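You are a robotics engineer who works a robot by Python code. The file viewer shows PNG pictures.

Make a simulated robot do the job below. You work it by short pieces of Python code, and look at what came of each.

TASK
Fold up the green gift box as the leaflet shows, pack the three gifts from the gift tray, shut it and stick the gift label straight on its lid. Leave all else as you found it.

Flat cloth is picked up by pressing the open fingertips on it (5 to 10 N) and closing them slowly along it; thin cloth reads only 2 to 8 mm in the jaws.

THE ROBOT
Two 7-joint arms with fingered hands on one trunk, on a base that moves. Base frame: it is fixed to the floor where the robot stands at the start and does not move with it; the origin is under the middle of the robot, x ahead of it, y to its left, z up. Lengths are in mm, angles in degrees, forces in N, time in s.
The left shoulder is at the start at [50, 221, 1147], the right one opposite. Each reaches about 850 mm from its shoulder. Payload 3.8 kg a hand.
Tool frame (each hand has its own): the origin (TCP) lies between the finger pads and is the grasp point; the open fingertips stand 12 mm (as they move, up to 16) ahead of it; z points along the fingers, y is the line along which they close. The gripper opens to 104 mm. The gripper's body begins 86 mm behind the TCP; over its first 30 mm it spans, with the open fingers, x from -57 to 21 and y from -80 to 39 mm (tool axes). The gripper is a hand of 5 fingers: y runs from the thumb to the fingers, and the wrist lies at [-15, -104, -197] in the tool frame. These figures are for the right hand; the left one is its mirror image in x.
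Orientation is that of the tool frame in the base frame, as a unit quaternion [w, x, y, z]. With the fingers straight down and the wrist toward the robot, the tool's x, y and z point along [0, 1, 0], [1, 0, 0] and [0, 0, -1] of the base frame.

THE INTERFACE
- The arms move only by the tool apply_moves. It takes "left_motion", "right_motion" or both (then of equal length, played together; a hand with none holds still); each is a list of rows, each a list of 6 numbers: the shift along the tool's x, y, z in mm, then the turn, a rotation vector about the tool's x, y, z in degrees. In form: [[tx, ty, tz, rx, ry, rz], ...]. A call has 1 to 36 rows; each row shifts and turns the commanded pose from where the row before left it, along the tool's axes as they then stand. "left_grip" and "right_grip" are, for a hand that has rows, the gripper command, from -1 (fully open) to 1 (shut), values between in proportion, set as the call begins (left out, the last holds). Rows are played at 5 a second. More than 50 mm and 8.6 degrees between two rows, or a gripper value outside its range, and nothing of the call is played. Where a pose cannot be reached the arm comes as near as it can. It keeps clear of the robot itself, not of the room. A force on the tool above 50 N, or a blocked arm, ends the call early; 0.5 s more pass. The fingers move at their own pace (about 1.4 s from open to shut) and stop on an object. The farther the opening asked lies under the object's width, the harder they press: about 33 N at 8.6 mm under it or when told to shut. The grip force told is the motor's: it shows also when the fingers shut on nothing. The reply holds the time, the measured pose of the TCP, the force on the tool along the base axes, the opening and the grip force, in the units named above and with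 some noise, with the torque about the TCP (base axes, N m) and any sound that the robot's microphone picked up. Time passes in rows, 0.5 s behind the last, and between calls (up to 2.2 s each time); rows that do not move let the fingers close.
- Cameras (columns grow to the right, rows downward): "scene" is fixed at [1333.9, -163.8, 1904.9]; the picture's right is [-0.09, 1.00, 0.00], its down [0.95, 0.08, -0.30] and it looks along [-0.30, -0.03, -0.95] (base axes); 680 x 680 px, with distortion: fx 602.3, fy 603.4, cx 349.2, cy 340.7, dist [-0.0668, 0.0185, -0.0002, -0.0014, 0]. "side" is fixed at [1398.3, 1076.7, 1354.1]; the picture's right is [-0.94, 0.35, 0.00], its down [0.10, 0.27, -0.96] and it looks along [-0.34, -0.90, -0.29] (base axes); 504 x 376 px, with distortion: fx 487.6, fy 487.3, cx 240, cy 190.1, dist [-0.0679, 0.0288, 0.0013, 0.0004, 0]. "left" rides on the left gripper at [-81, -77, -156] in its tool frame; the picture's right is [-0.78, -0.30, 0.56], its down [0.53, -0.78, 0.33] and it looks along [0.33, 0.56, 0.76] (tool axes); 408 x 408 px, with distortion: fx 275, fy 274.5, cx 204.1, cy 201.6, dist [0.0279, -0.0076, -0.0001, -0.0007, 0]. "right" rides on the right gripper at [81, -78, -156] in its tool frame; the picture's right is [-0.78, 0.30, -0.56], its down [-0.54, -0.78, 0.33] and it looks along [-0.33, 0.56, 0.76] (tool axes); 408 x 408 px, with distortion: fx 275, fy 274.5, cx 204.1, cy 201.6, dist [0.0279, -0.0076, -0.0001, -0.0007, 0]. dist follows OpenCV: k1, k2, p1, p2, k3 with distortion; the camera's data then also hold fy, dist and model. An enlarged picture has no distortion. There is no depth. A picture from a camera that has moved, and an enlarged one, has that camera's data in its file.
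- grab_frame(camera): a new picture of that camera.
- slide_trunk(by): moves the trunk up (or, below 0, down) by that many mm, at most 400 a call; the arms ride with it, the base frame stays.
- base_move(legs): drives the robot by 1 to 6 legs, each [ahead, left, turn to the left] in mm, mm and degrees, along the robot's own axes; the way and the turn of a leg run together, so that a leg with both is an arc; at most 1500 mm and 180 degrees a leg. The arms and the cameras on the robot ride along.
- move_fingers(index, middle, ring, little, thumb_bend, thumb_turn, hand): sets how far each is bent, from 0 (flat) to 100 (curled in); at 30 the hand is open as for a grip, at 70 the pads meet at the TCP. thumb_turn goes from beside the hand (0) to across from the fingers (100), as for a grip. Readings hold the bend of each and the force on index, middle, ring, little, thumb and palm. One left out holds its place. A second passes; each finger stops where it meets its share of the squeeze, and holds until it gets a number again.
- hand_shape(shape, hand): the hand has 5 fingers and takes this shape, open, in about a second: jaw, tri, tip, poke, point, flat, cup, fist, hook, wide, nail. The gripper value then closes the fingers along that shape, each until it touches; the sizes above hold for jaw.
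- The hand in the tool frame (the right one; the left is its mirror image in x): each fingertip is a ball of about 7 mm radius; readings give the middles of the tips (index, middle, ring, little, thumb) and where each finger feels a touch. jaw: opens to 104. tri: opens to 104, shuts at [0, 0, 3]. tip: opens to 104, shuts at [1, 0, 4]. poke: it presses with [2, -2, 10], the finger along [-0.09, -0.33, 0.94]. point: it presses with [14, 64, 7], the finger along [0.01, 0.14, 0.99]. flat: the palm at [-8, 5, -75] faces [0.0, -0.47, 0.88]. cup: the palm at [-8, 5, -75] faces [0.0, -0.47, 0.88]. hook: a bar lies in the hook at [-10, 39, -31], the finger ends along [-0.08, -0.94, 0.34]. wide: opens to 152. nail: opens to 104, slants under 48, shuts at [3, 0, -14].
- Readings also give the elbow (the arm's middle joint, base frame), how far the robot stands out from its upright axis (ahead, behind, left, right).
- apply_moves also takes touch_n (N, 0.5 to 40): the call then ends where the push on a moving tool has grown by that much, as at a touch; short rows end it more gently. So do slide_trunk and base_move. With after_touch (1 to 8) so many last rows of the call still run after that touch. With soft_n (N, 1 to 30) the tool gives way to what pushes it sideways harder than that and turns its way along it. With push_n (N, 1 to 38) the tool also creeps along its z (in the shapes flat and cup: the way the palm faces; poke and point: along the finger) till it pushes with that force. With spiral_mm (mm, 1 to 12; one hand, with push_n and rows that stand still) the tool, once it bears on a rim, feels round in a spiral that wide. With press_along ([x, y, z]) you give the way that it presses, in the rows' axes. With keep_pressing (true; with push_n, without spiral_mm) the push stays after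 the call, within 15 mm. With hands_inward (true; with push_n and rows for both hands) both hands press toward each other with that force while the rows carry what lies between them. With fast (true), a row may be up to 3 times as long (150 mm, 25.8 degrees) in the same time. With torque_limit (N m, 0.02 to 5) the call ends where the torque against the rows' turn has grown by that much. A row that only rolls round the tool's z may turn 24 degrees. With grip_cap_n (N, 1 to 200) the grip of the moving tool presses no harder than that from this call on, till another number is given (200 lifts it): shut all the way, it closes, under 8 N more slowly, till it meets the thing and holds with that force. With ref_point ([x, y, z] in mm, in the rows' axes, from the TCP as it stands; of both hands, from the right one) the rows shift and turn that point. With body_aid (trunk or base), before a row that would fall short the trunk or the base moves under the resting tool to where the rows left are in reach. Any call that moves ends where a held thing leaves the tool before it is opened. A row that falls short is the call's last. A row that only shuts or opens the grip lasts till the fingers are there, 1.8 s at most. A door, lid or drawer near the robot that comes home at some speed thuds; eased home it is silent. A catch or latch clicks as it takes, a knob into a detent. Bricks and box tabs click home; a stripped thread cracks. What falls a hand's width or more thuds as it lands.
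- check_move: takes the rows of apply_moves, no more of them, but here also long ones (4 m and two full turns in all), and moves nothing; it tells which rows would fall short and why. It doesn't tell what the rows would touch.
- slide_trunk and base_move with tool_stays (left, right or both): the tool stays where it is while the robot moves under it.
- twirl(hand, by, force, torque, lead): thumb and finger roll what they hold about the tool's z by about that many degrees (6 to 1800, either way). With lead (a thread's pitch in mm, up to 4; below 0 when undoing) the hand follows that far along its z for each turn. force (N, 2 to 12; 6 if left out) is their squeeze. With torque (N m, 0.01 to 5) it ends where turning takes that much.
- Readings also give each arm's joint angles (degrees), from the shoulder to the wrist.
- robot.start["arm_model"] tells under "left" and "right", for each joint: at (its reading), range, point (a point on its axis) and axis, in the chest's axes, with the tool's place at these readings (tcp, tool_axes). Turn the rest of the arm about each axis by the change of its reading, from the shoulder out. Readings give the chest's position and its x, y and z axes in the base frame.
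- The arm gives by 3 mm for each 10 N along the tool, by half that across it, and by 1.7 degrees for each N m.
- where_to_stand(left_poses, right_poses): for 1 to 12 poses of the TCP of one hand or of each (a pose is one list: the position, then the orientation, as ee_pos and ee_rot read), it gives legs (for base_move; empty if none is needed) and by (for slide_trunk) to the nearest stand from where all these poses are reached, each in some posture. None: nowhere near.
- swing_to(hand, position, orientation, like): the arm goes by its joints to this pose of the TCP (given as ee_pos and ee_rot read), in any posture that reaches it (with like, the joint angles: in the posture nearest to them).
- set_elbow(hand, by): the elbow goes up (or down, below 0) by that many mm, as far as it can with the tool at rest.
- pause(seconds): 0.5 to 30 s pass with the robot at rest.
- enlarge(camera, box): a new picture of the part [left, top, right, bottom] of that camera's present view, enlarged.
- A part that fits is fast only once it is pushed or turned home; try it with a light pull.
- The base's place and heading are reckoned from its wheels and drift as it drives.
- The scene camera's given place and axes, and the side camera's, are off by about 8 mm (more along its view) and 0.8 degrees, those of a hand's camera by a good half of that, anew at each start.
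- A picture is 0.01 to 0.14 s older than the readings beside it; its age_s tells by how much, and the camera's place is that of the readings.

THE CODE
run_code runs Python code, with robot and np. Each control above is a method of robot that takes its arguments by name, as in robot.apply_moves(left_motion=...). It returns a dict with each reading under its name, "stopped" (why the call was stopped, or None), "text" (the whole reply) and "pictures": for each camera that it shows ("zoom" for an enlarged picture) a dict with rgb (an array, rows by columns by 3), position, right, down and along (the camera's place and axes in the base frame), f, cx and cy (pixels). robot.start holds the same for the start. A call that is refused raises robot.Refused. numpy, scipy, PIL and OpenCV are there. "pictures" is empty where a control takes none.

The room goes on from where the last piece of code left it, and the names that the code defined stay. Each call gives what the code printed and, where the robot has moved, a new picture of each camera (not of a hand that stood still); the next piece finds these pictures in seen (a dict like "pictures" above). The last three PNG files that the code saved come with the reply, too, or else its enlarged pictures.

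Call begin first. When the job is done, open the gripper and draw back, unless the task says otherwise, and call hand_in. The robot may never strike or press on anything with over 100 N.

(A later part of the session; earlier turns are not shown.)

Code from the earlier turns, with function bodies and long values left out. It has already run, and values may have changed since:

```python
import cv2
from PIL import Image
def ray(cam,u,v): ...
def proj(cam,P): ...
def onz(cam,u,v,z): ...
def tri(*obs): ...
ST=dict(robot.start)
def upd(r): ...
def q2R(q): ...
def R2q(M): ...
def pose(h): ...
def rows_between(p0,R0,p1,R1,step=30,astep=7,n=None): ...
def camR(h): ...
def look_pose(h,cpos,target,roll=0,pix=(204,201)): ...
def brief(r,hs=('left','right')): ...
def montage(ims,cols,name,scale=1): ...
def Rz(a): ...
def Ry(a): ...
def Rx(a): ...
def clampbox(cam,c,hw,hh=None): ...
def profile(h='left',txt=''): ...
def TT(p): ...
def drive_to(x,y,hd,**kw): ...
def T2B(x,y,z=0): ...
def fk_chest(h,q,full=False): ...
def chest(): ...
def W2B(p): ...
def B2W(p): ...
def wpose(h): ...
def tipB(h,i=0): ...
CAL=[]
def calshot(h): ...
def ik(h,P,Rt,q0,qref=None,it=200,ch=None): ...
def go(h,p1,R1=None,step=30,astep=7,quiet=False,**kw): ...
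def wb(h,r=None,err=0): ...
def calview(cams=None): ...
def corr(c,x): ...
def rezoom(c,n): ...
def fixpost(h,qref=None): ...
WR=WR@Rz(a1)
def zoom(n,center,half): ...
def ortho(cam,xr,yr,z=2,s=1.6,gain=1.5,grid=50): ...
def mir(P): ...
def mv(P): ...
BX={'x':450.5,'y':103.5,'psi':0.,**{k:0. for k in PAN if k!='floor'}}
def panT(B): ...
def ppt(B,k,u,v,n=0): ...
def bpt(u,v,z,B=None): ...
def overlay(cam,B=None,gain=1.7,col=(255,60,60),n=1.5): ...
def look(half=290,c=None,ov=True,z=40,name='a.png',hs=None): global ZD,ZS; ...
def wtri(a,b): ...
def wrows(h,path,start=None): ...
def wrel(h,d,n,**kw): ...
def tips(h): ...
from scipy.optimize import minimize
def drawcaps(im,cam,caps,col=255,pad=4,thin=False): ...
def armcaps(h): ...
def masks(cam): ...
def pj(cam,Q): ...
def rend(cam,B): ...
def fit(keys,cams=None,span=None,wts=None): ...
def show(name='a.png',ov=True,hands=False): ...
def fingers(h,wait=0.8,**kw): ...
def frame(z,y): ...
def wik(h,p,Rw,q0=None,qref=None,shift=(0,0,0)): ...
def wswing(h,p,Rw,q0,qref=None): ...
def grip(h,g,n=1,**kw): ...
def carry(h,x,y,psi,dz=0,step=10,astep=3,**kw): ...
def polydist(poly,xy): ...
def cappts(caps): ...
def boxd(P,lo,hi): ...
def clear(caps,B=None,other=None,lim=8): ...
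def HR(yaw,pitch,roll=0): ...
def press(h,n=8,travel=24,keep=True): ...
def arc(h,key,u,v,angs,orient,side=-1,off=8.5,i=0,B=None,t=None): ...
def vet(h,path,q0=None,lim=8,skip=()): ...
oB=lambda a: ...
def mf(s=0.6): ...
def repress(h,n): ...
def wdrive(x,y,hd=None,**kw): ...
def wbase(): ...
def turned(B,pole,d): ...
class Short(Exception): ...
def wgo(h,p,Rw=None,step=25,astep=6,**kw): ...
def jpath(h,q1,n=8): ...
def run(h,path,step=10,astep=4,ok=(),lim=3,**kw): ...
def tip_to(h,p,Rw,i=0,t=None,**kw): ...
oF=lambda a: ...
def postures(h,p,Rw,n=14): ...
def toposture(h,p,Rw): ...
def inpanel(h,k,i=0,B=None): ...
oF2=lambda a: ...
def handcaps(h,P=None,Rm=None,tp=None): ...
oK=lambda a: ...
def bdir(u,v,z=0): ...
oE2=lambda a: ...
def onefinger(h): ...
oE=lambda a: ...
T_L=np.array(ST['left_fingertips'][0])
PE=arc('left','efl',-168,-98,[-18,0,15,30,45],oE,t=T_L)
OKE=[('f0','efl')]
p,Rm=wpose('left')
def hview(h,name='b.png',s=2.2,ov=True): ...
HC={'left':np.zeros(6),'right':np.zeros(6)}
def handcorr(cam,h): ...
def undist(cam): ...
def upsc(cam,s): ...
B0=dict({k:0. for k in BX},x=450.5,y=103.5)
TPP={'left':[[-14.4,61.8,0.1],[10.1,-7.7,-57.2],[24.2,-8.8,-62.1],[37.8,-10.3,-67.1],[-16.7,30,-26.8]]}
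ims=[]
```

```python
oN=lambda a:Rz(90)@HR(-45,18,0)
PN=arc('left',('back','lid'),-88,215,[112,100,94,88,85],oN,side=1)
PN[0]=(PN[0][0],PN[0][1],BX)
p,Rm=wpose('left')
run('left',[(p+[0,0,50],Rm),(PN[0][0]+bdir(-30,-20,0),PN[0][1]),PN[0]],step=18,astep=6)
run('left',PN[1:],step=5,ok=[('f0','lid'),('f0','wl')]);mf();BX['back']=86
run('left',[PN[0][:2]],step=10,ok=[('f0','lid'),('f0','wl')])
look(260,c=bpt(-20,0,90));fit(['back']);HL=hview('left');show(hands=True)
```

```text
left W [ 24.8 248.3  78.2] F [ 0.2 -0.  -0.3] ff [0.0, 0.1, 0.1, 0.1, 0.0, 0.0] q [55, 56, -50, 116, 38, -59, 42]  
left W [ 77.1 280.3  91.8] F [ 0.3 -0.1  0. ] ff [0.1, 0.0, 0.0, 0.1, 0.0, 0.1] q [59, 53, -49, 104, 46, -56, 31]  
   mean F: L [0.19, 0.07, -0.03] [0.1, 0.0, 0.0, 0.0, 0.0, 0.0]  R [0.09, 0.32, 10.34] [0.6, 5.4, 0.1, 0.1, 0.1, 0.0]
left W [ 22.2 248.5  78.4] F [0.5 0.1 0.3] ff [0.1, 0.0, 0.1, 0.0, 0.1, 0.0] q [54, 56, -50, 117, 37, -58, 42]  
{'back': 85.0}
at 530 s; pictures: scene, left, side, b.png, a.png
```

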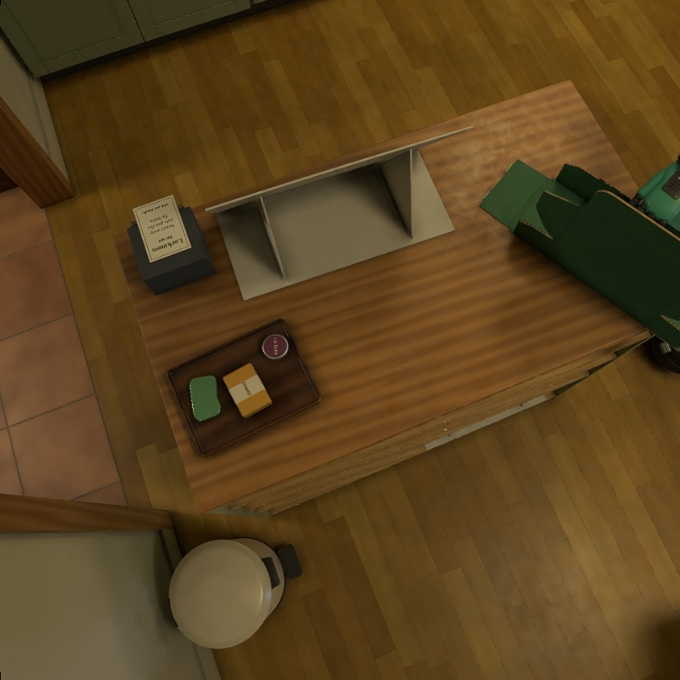

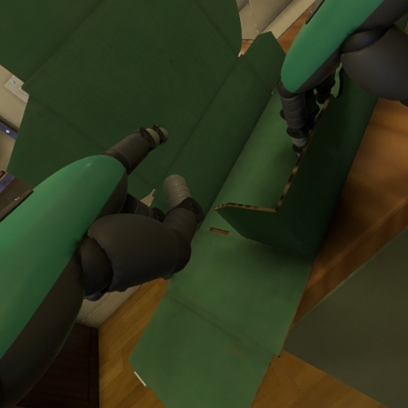

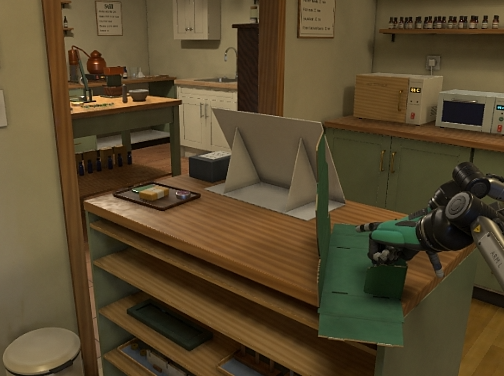

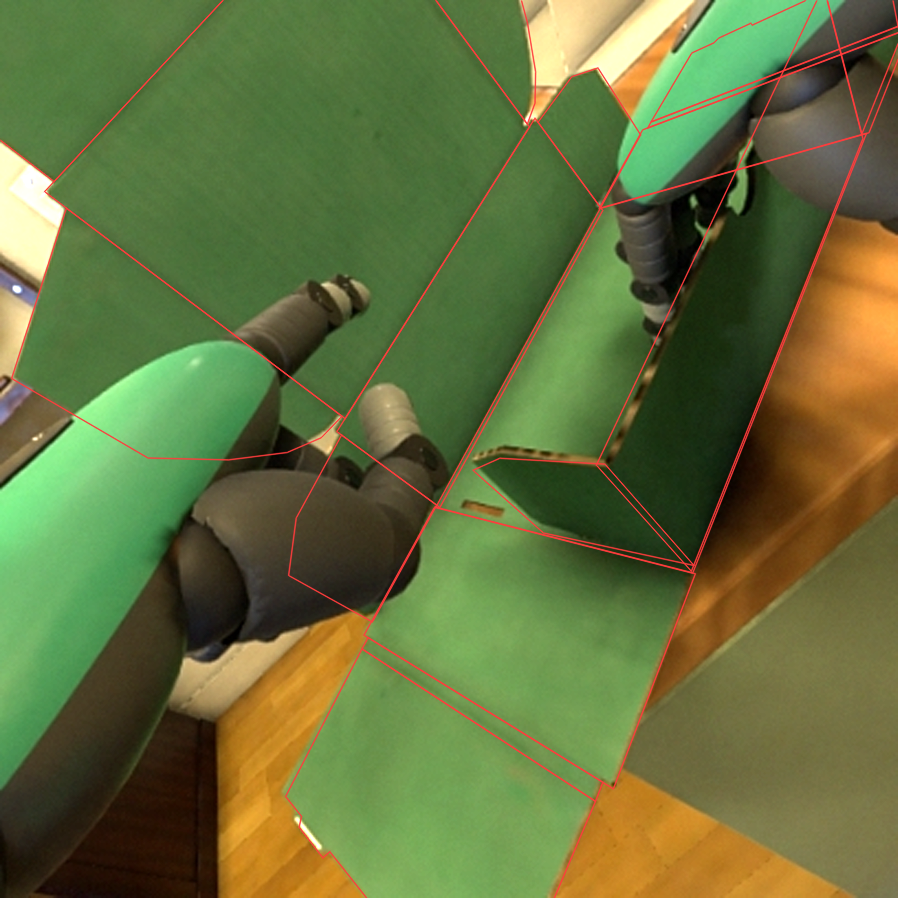

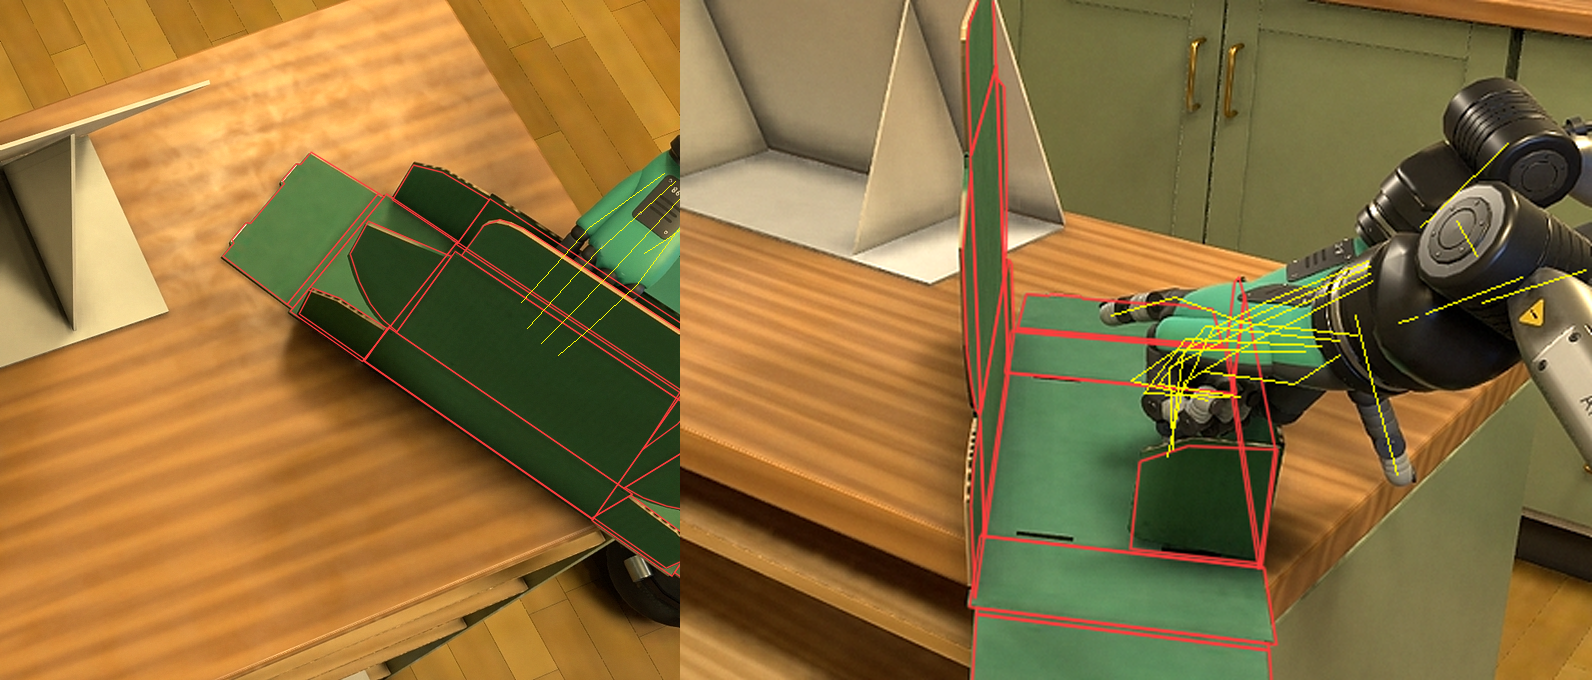

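```python
BX.update(front=87,efl=92)
oE2=lambda a:Rz(90)@HR(np.interp(a,[0,40,130],[-86,-82,-72]),33,0)
T_L=np.array(ST['left_fingertips'][0])
PE2=arc('left','ebl',-170,98,[-12],oE2,t=T_L)+arc('left','ebl',-170,98,[0,20,45,70,90,110,124],oE2,B=dict(BX,back=89),t=T_L)
PE2[0]=(PE2[0][0],PE2[0][1],BX)
p,Rm=wpose('left')
pre=[(p+bdir(-110,-10,0),Rm,BX),(PE2[0][0]+bdir(-50,-60,40),PE2[0][1],BX),(PE2[0][0]+bdir(-40,0,5),PE2[0][1],BX)]
vet('left',pre+PE2,lim=10)
```

```text
0 [-38.9 340.5  78.4] [32, 83, -33, 128, 47, -42, 43]  {}
1 [ 18.3 424.2  36.2] [45, 51, -21, 80, 85, -81, -49]  {}
2 [ 75.9 443.9   1.2] [58, 40, -24, 54, 79, -81, -63]  {}
3 [ 94.9 408.8  -3.8] [61, 36, -27, 51, 76, -79, -61]  {'f0d-ebl': 9}
4 [ 81.8 405.1  -2.1] [57, 38, -26, 58, 78, -79, -58]  {'f0d-ebl': -1}
5 [ 61.5 393.7  -1.7] [51, 42, -26, 69, 79, -76, -51]  {'f0d-ebl': 0}
6 [ 42.5 371.8  -1.3] [47, 46, -27, 79, 79, -73, -42]  {'f0d-ebl': -1}
7 [ 33.1 345.1  -1. ] [45, 47, -30, 86, 76, -69, -33]  {'f0d-ebl': 0}
8 [ 33.4 323.3  -0.9] [46, 47, -32, 88, 73, -67, -27]  {'f0d-ebl': 0}
9 [ 40.4 303.8  -0.9] [47, 45, -35, 89, 70, -66, -22]  {'f0d-ebl': 0}
10 [ 48.6 292.6  -1. ] [49, 43, -36, 87, 68, -66, -19]  {'f0d-ebl': 0}
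at 530 s; pictures: none, as the robot has not moved
```

```python
OKE2=[('f0','ebl')]
run('left',pre+PE2[:1],step=18,astep=6)
run('left',PE2[1:5],step=6,ok=OKE2);BX.update(ebl=70,back=90);mf()
look(260,c=bpt(-20,0,90));fit(['x','y','psi','back']);HL=hview('left');show(hands=True)
```

```text
left W [ 94.8 408.8  -4.3] F [ 0.3  0.2 -1.2] ff [0.0, 0.0, 0.0, 0.0, 0.0, 0.0] q [68, 43, -49, 51, 94, -71, -60]  
left W [ 34.4 346.4  -2.3] F [ 0.6  1.3 -0.3] ff [1.7, 0.0, 0.0, 0.0, 0.1, 0.1] q [58, 57, -51, 86, 89, -58, -32]  
   mean F: L [-0.31, 0.65, -0.25] [0.9, 0.0, 0.0, 0.0, 0.1, 0.1]  R [0.35, -0.21, 11.28] [0.0, 12.0, 0.0, 0.0, 0.0, 0.1]
{'x': 126.9, 'y': 126.8, 'psi': -60.0, 'back': 91.5}
at 539 s; pictures: scene, left, side, b.png, a.png
```

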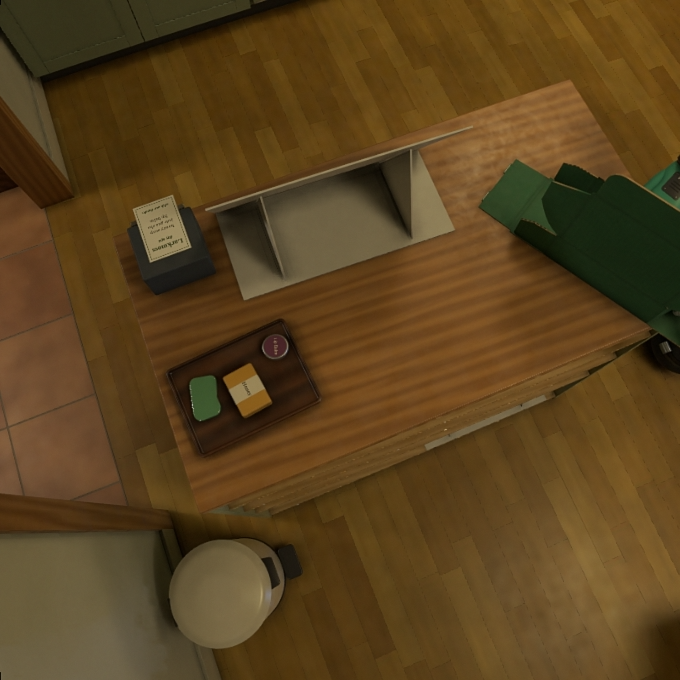

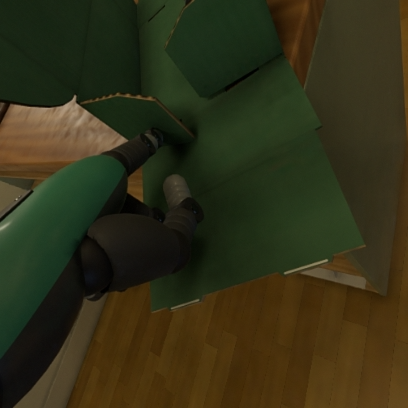

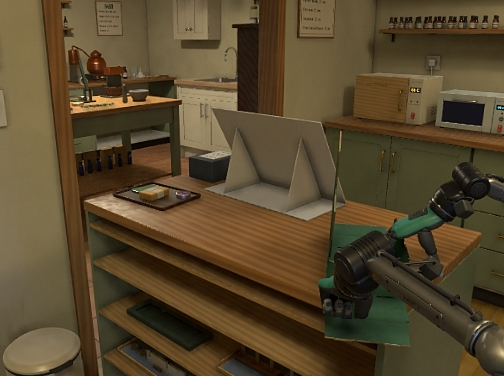

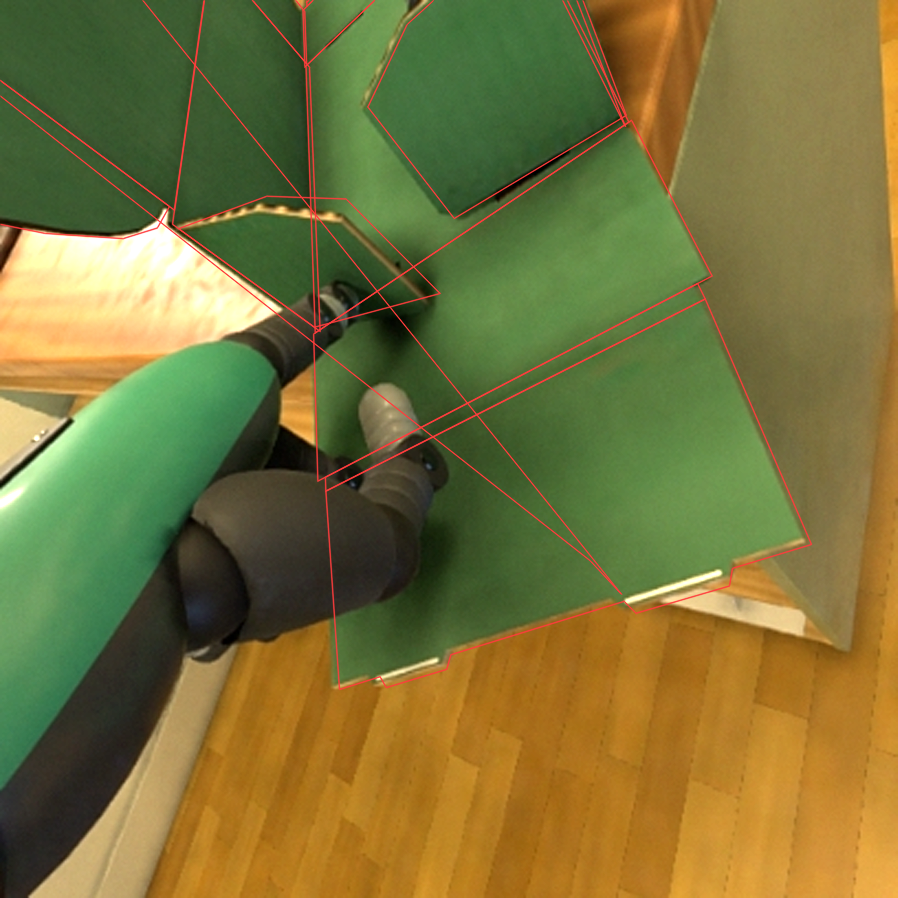

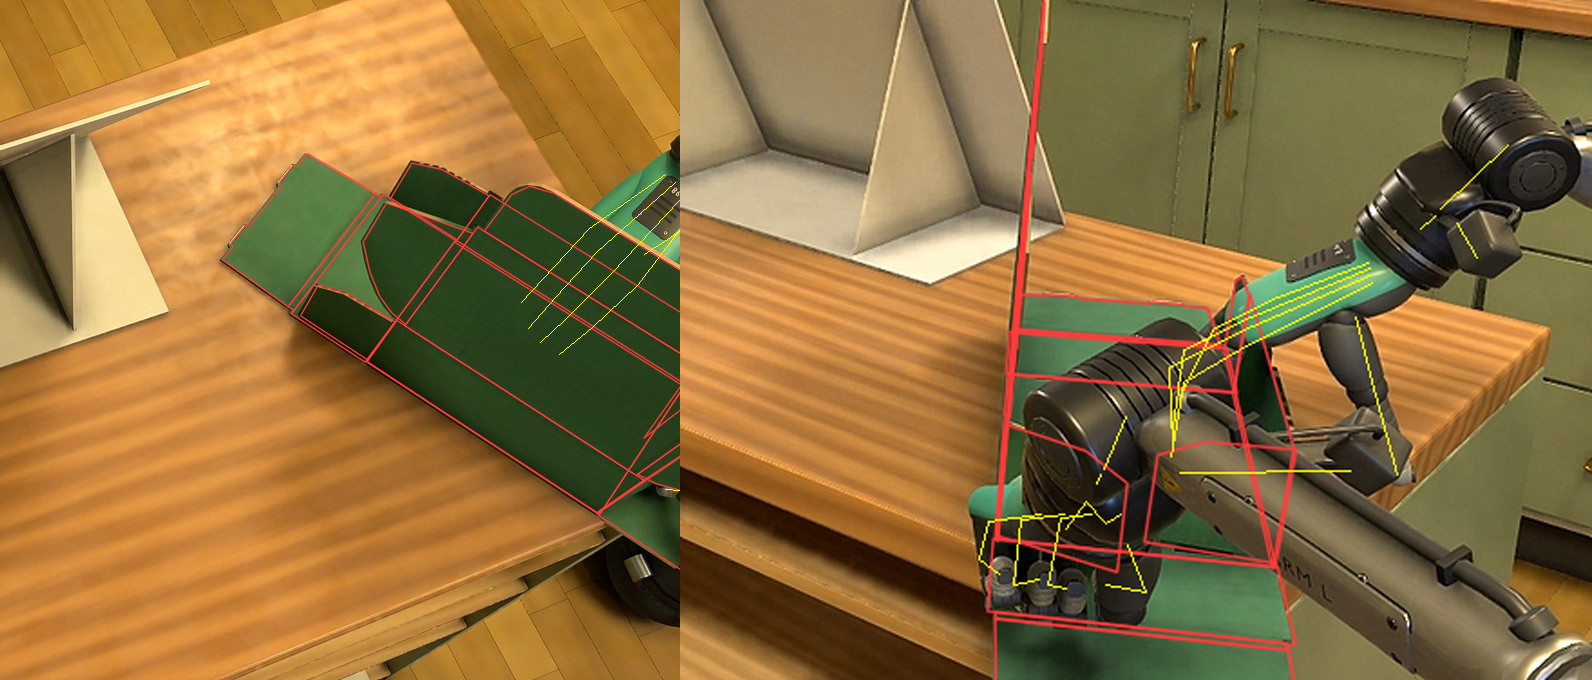

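```python
BX['ebl']=64
run('left',arc('left','ebl',-169,98,[75,90,105,115,123],oE2),step=6,ok=OKE2);BX['ebl']=120;mf(1.0);print(inpanel('left','ebl'))
run('left',arc('left','ebl',-169,98,[110,95,80],oE2),step=7,ok='*');BX['ebl']=88
p,Rm=wpose('left');wgo('left',p+bdir(-60,-40,50),Rz(BX['psi']+90)@HR(-70,33),ok=OKE2)
look(260,c=bpt(-20,0,90));fit(['x','y','psi','back']);HL=hview('left');show(hands=True)
```

```text
left W [ 36.2 286.   -5. ] F [-0.5  0.1 -0.2] ff [0.9, 0.0, 0.0, 0.1, 0.0, 0.0] q [58, 52, -54, 92, 74, -56, -11]  
   mean F: L [-0.71, 0.4, -0.07] [0.8, 0.0, 0.0, 0.0, 0.0, 0.0]  R [-0.37, 0.46, 9.38] [0.1, 13.0, 0.1, 0.0, 0.1, 0.0]
[-174.7  101.9   -3.6]
left W [ 21.3 331.2  -8.8] F [-0.5  0.7  0.6] ff [0.0, 0.0, 0.0, 0.0, 0.0, 0.0] q [56, 58, -53, 92, 84, -55, -23]  
left W [-42.9 363.6  42.5] F [ 0.7 -0.   1.2] ff [0.1, 0.0, 0.1, 0.0, 0.0, 0.0] q [52, 76, -48, 111, 86, -53, -10]  
{'x': 127.9, 'y': 126.3, 'psi': -59.8, 'back': 88.5}
at 548 s; pictures: scene, left, side, b.png, a.png
```

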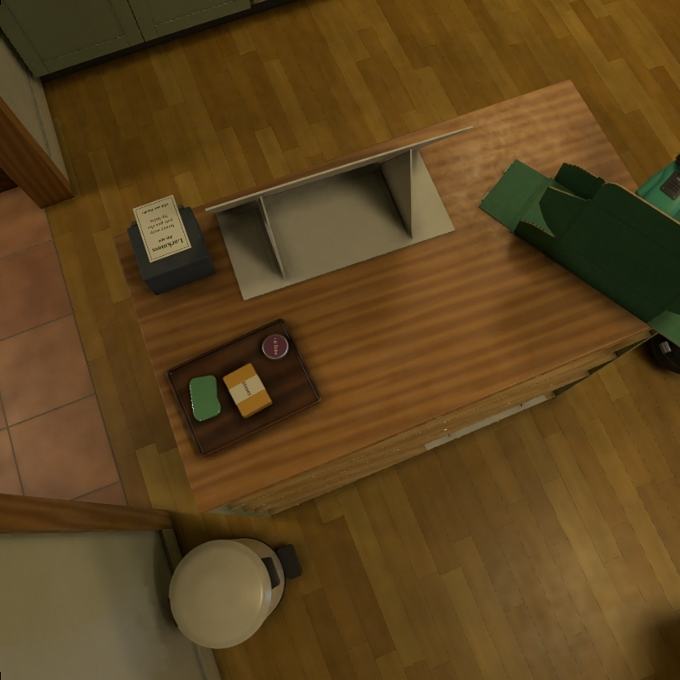

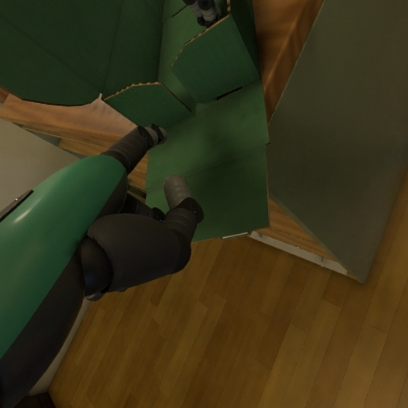

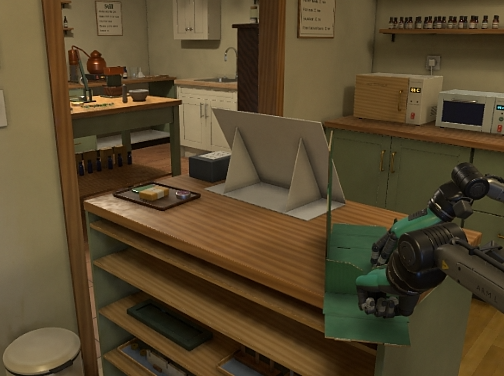

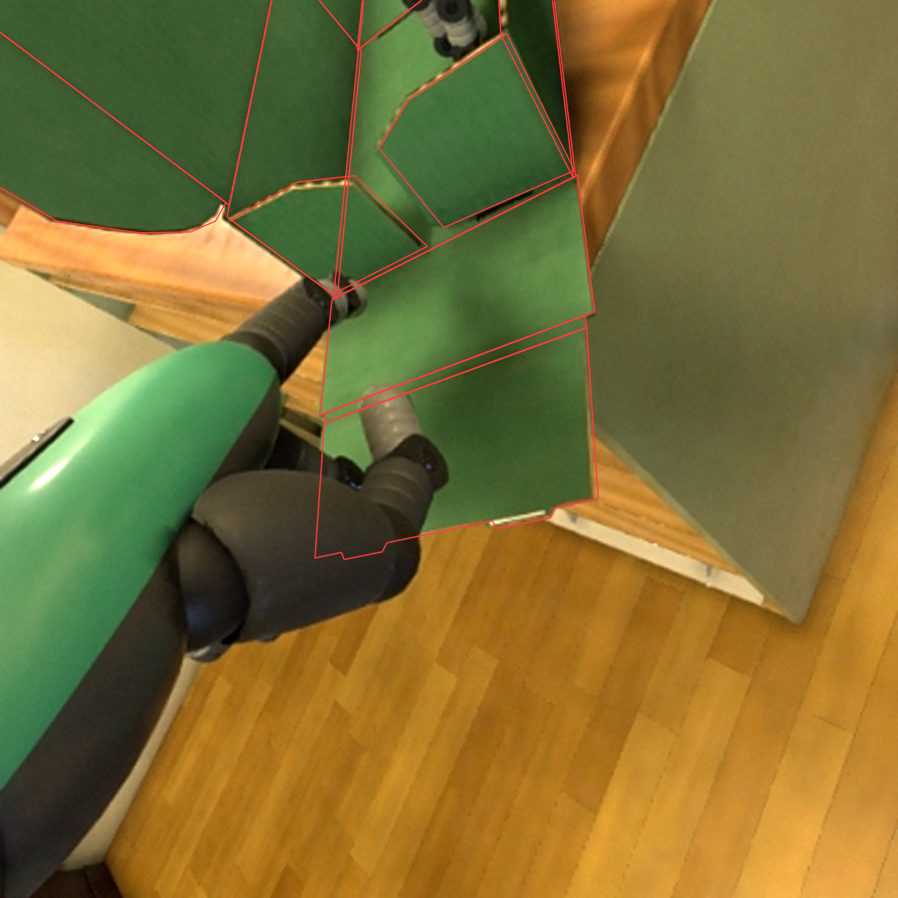

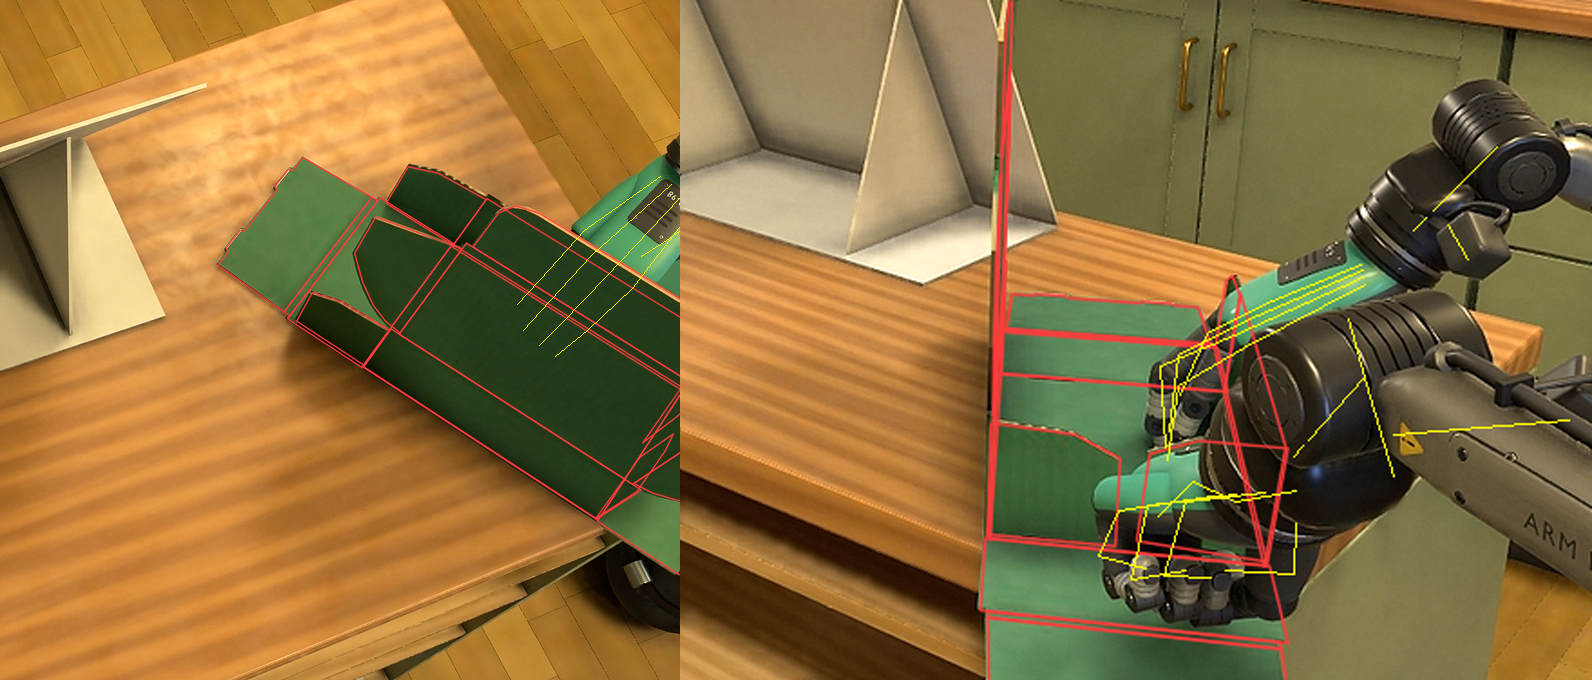

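```python
BX.update(ebl=88,efl=92)
RH=Rz(BX['psi']+90)@HR(0,42,-2);ph=bpt(42,-18,10)
wrel('right',[0,0,20],3)
tip_to('right',ph+[0,0,20],RH,1,step=10)
press('right',14,travel=30);print(tips('right')[4])
def sidepath(h,s,angs,u=250,v=-10,t=None,ori=None,off=8.5):
    "a<=90: wall angle; beyond: flap angle shared by the two strip creases"
    t=np.array(ST[h+'_fingertips'][0]) if t is None else t;out=[];sg=-1 if s=='l' else 1
    for a in angs:
        f=max(0,a-90);Bb=dict(BX,**{'s'+s:min(a,90),'t'+s:f/2,'i'+s:f/2})
        Rw=Rz(BX['psi']+90)@ori(a)
        out.append((ppt(Bb,'i'+s,sg*u,v,-off)-Rw@t,Rw,Bb))
    return out
oS=lambda a:HR(-75,np.interp(a,[0,40,90,140,195],[-2,0,5,30,58]),0)
T_L=np.array(ST['left_fingertips'][0])
PS=sidepath('left','l',[-10,0,20,45,70,90,115,140,165,195],t=T_L,ori=oS)
PS[0]=(PS[0][0],PS[0][1],BX)
p,Rm=wpose('left')
pre=[([-100,480,40],Rm,BX),(PS[0][0]+bdir(-70,0,0),PS[0][1],BX)]
vet('left',pre+PS,lim=10)
```

```text
right W [45.7 95.3 29. ] F [ 0.2 -0.5 -0.6] ff [0.0, 0.0, 0.0, 0.0, 0.1, 0.1] q [60, 12, -48, 83, 34, -80, 22]  
right W [80.7 60.3 41.8] F [-0.1 -0.3  0.2] ff [0.0, 0.0, 0.1, 0.1, 0.1, 0.0] q [67, 11, -46, 70, 43, -80, 5]  
right W [79.6 60.  22.4] F [-1.5  0.1  2.8] ff [0.0, 2.1, 0.0, 0.0, 0.1, 0.1] q [65, 11, -46, 70, 42, -78, 5] STOP stopped in row 13 (right hand): the force on the tool changed by as much as was asked; the commanded pose now lies on the row's line, as far along as the tool got 
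right W [80.4 59.7 18.9] F [-1.2 -2.3 12.5] ff [0.1, 12.8, 0.0, 0.0, 0.0, 0.1] q [64, 12, -46, 71, 41, -76, 5]  
[[126.8  94.6  10.8]
 [135.8  79.8  10.3]
 [146.   66.6  14.9]]
[22.9 26.5 26. ]
0 [-100, 480, 40] [52, 99, -58, 110, 115, -43, -38]  {}
1 [ -75.5  447.3 -107.8] [1, 22, 29, 84, 95, -72, -86]  {}
2 [ -40.3  386.8 -107.8] [3, 22, 19, 87, 94, -63, -82]  {}
3 [-42.  389.8 -84.3] [2, 23, 20, 91, 93, -63, -78]  {'f0d-il': -4}
4 [-40.3 386.2 -36.2] [1, 26, 20, 98, 91, -63, -68]  {'f0d-il': -1}
5 [-27.4 362.9  17.1] [4, 31, 16, 105, 87, -60, -54]  {'f0d-il': 0}
6 [ -5.7 324.   54.8] [11, 41, 4, 108, 84, -53, -40]  {'f0d-il': 0}
7 [ 15.7 286.   68.3] [22, 49, -11, 107, 81, -46, -29]  {'f0d-il': 0}
8 [ 18.9 273.6  83.7] [40, 52, -25, 106, 75, -57, -15]  {'f0d-il': -1}
9 [ 23.5 261.   91.3] [54, 46, -34, 100, 70, -73, -9]  {'f0d-il': 0}
10 [ 27.7 251.2  92.9] [64, 37, -40, 90, 66, -87, -7]  {'f0d-il': -1}
11 [ 30.9 246.1  89.9] [73, 27, -46, 75, 62, -99, -9]  {'f1p-tl': 10, 'f1p-il': 10, 'f0d-il': -1}
at 555 s; pictures: scene, right, side
```

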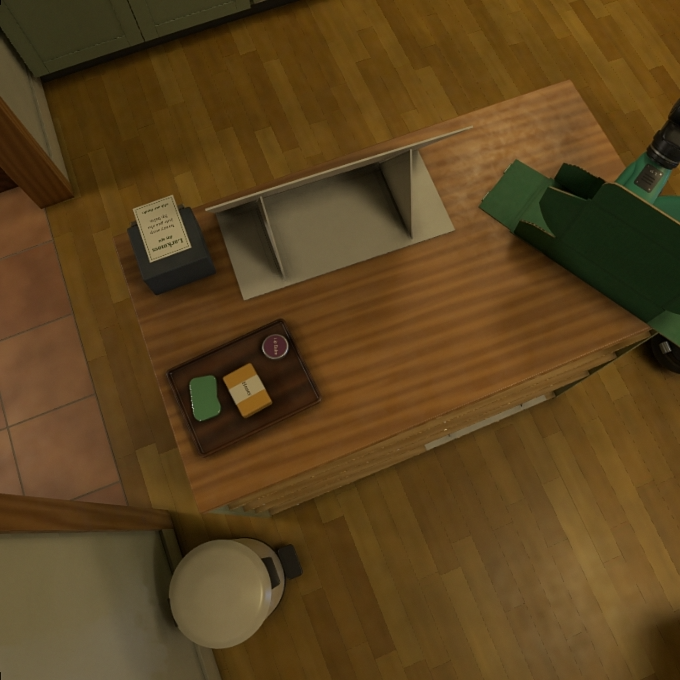

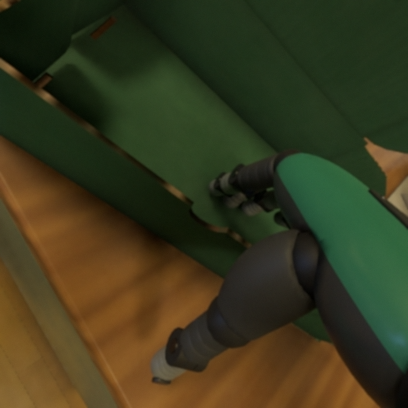

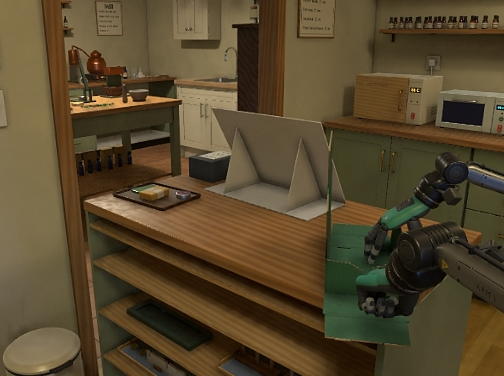

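```python
r=upd(robot.set_elbow(hand='left',by=-130));wb('left',r)
p,Rm=wpose('left')
run('left',[([-90,440,20],Rm),(PS[0][0]+bdir(-70,0,0),PS[0][1]),PS[0]],step=20,astep=6)
OKS=[('f0','il')]
P=sidepath('left','l',[0,10,20,32,45,60],t=T_L,ori=oS);P[0]=(P[0][0],P[0][1],BX)
run('left',P,step=7,ok=OKS);BX['sl']=60;mf()
look(260,c=bpt(-20,0,90));fit(['x','y','psi','back']);HL=hview('right');show(hands=True)
```

```text
left W [-43.2 363.2  41.4] F [-0.3  0.3  0.2] ff [0.0, 0.0, 0.0, 0.0, 0.1, 0.0] q [23, 49, -4, 110, 67, -79, -17]  
left W [ -38.9  387.3 -107.7] F [-0.4  0.8 -0.1] ff [0.0, 0.1, 0.1, 0.0, 0.0, 0.0] q [2, 23, 18, 86, 95, -62, -82]  
left W [-14.7 342.3  42.6] F [-0.9 -0.1  0.1] ff [0.9, 0.0, 0.1, 0.0, 0.1, 0.1] q [8, 32, 12, 108, 82, -61, -46]  
   mean F: L [-0.29, 0.53, -0.48] [0.8, 0.0, 0.0, 0.0, 0.1, 0.1]  R [-0.54, 2.71, 15.65] [0.0, 15.6, 0.1, 0.1, 0.0, 0.0]
{'x': 127.9, 'y': 126.3, 'psi': -59.8, 'back': 88.5}
at 567 s; pictures: scene, left, side, b.png, a.png
```

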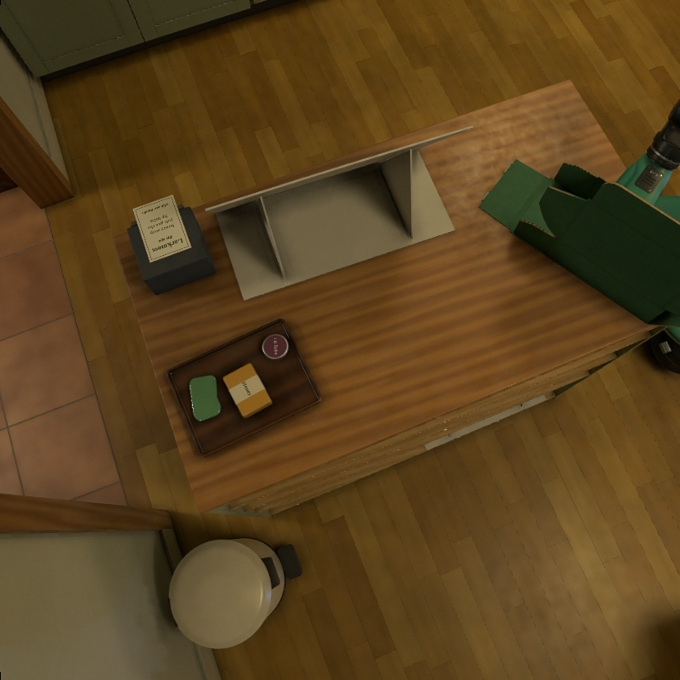

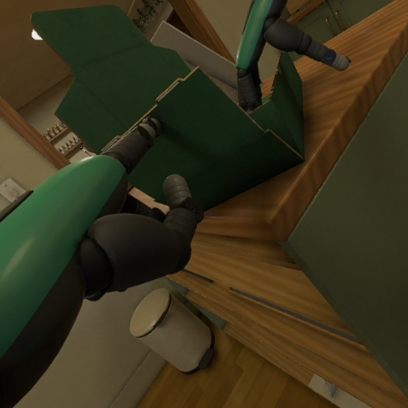

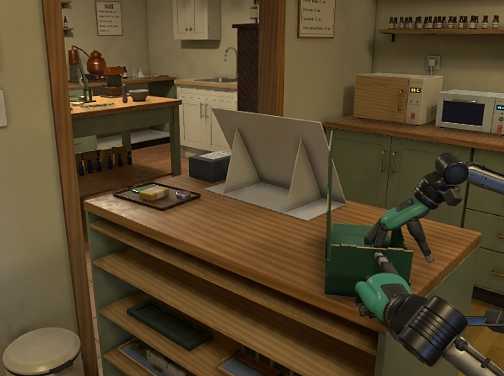

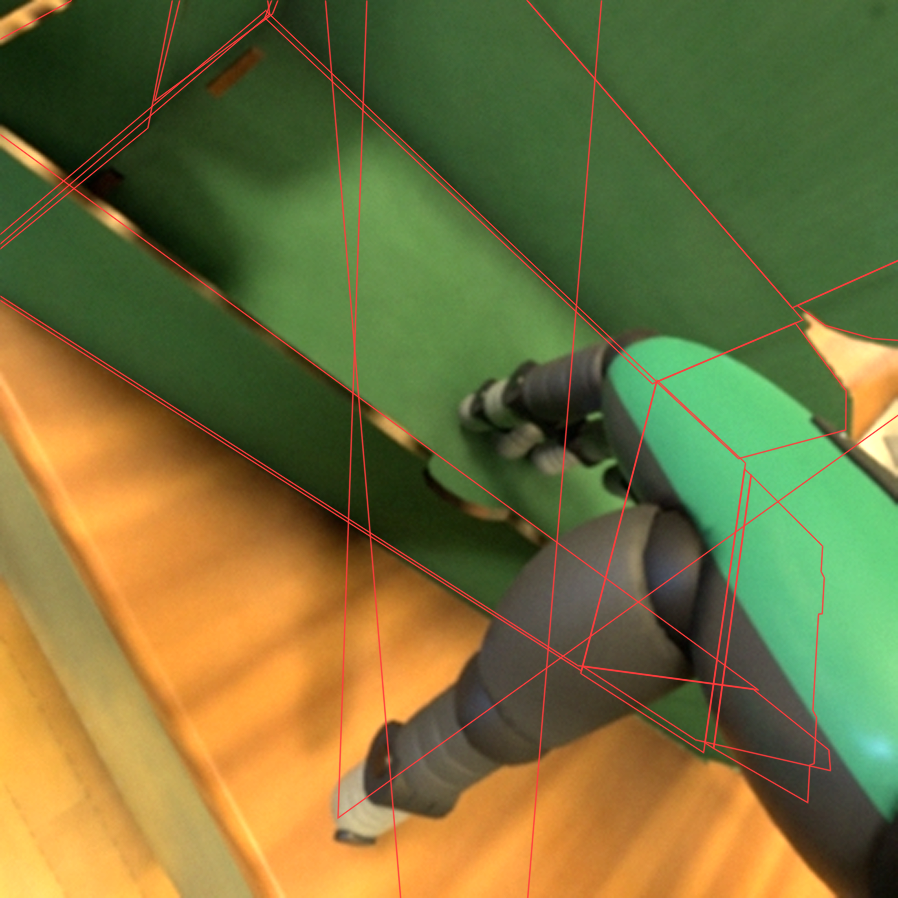

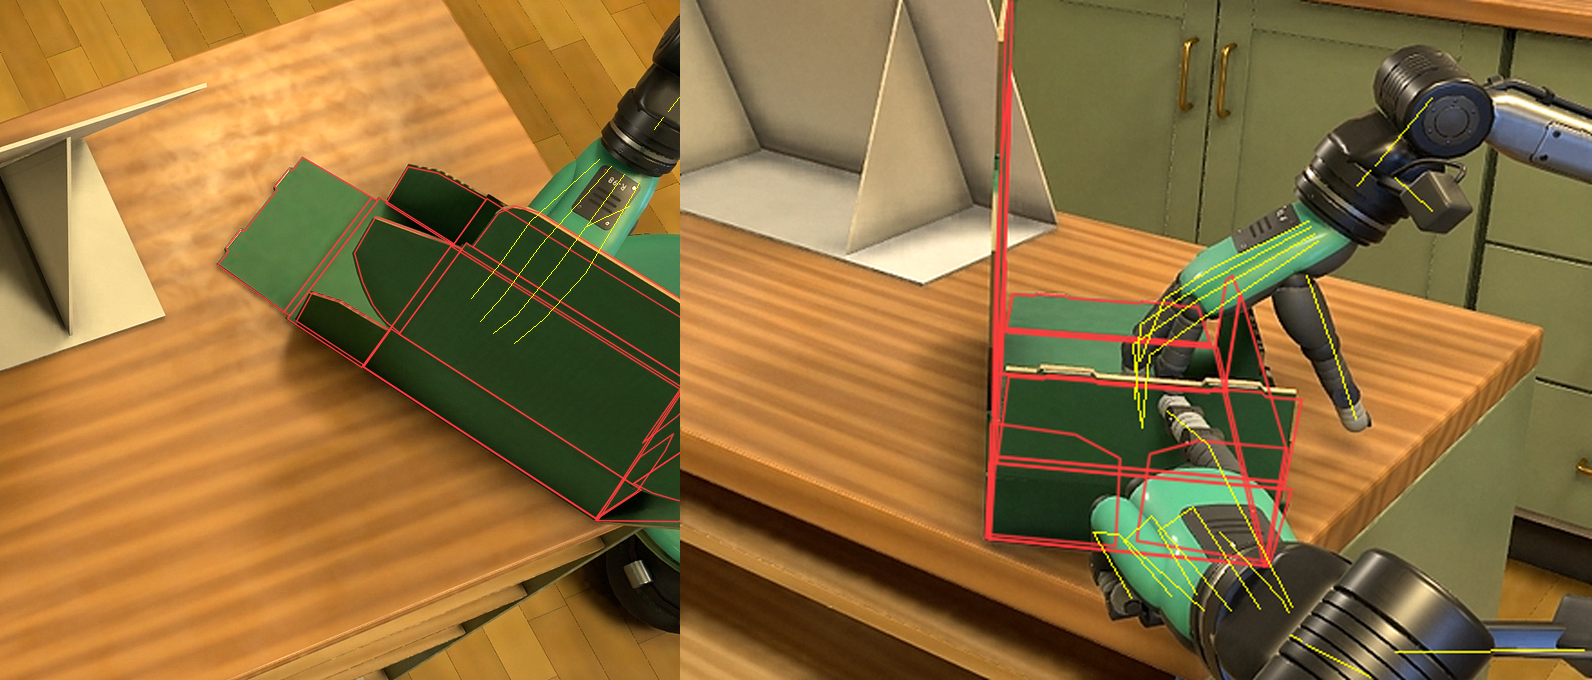

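```python
def side_do(h,s,angs,ori,step=6,**kw):
    P=sidepath(h,s,angs,ori=ori,**kw);run(h,P,step=step,ok=[('f0','i'+s)]);BX.update(P[-1][2]);mf()
side_do('left','l',[70,80,90],oS,t=T_L)
side_do('left','l',[100,110],oS,u=248)
side_do('left','l',[120,135],oS,u=248)
look(260,c=bpt(-20,0,90));fit(['x','y','psi','back']);HL=hview('left');show(hands=True)
```

```text
left W [ 18.2 284.9  65.4] F [-0.2 -0.2  0.1] ff [0.5, 0.0, 0.1, 0.0, 0.1, 0.1] q [21, 32, 0, 107, 70, -60, -34]  
   mean F: L [-0.45, 0.24, -0.02] [0.7, 0.0, 0.0, 0.1, 0.0, 0.0]  R [0.03, 1.37, 13.39] [0.1, 16.7, 0.1, 0.0, 0.0, 0.0]
left W [ 18.9 272.7  81.7] F [-1.3  0.3  0.6] ff [1.4, 0.0, 0.0, 0.1, 0.0, 0.0] q [30, 34, -7, 106, 64, -70, -23]  
   mean F: L [-0.56, 1.19, -0.06] [0.8, 0.0, 0.1, 0.1, 0.0, 0.1]  R [-0.7, 1.71, 13.21] [2.8, 7.2, 0.0, 0.0, 0.1, 0.0]
left W [ 20.3 267.6  82.6] F [-1.8  1.2  1.2] ff [1.8, 0.1, 0.0, 0.0, 0.0, 0.0] q [42, 34, -16, 102, 59, -81, -16]  
   mean F: L [-0.64, 1.18, 1.05] [2.3, 0.1, 0.0, 0.0, 0.1, 0.0]  R [-0.12, 2.28, 16.41] [0.1, 14.3, 0.0, 0.0, 0.0, 0.0]
{'x': 127.9, 'y': 126.3, 'psi': -59.8, 'back': 88.5}
at 576 s; pictures: scene, left, side, b.png, a.png
```

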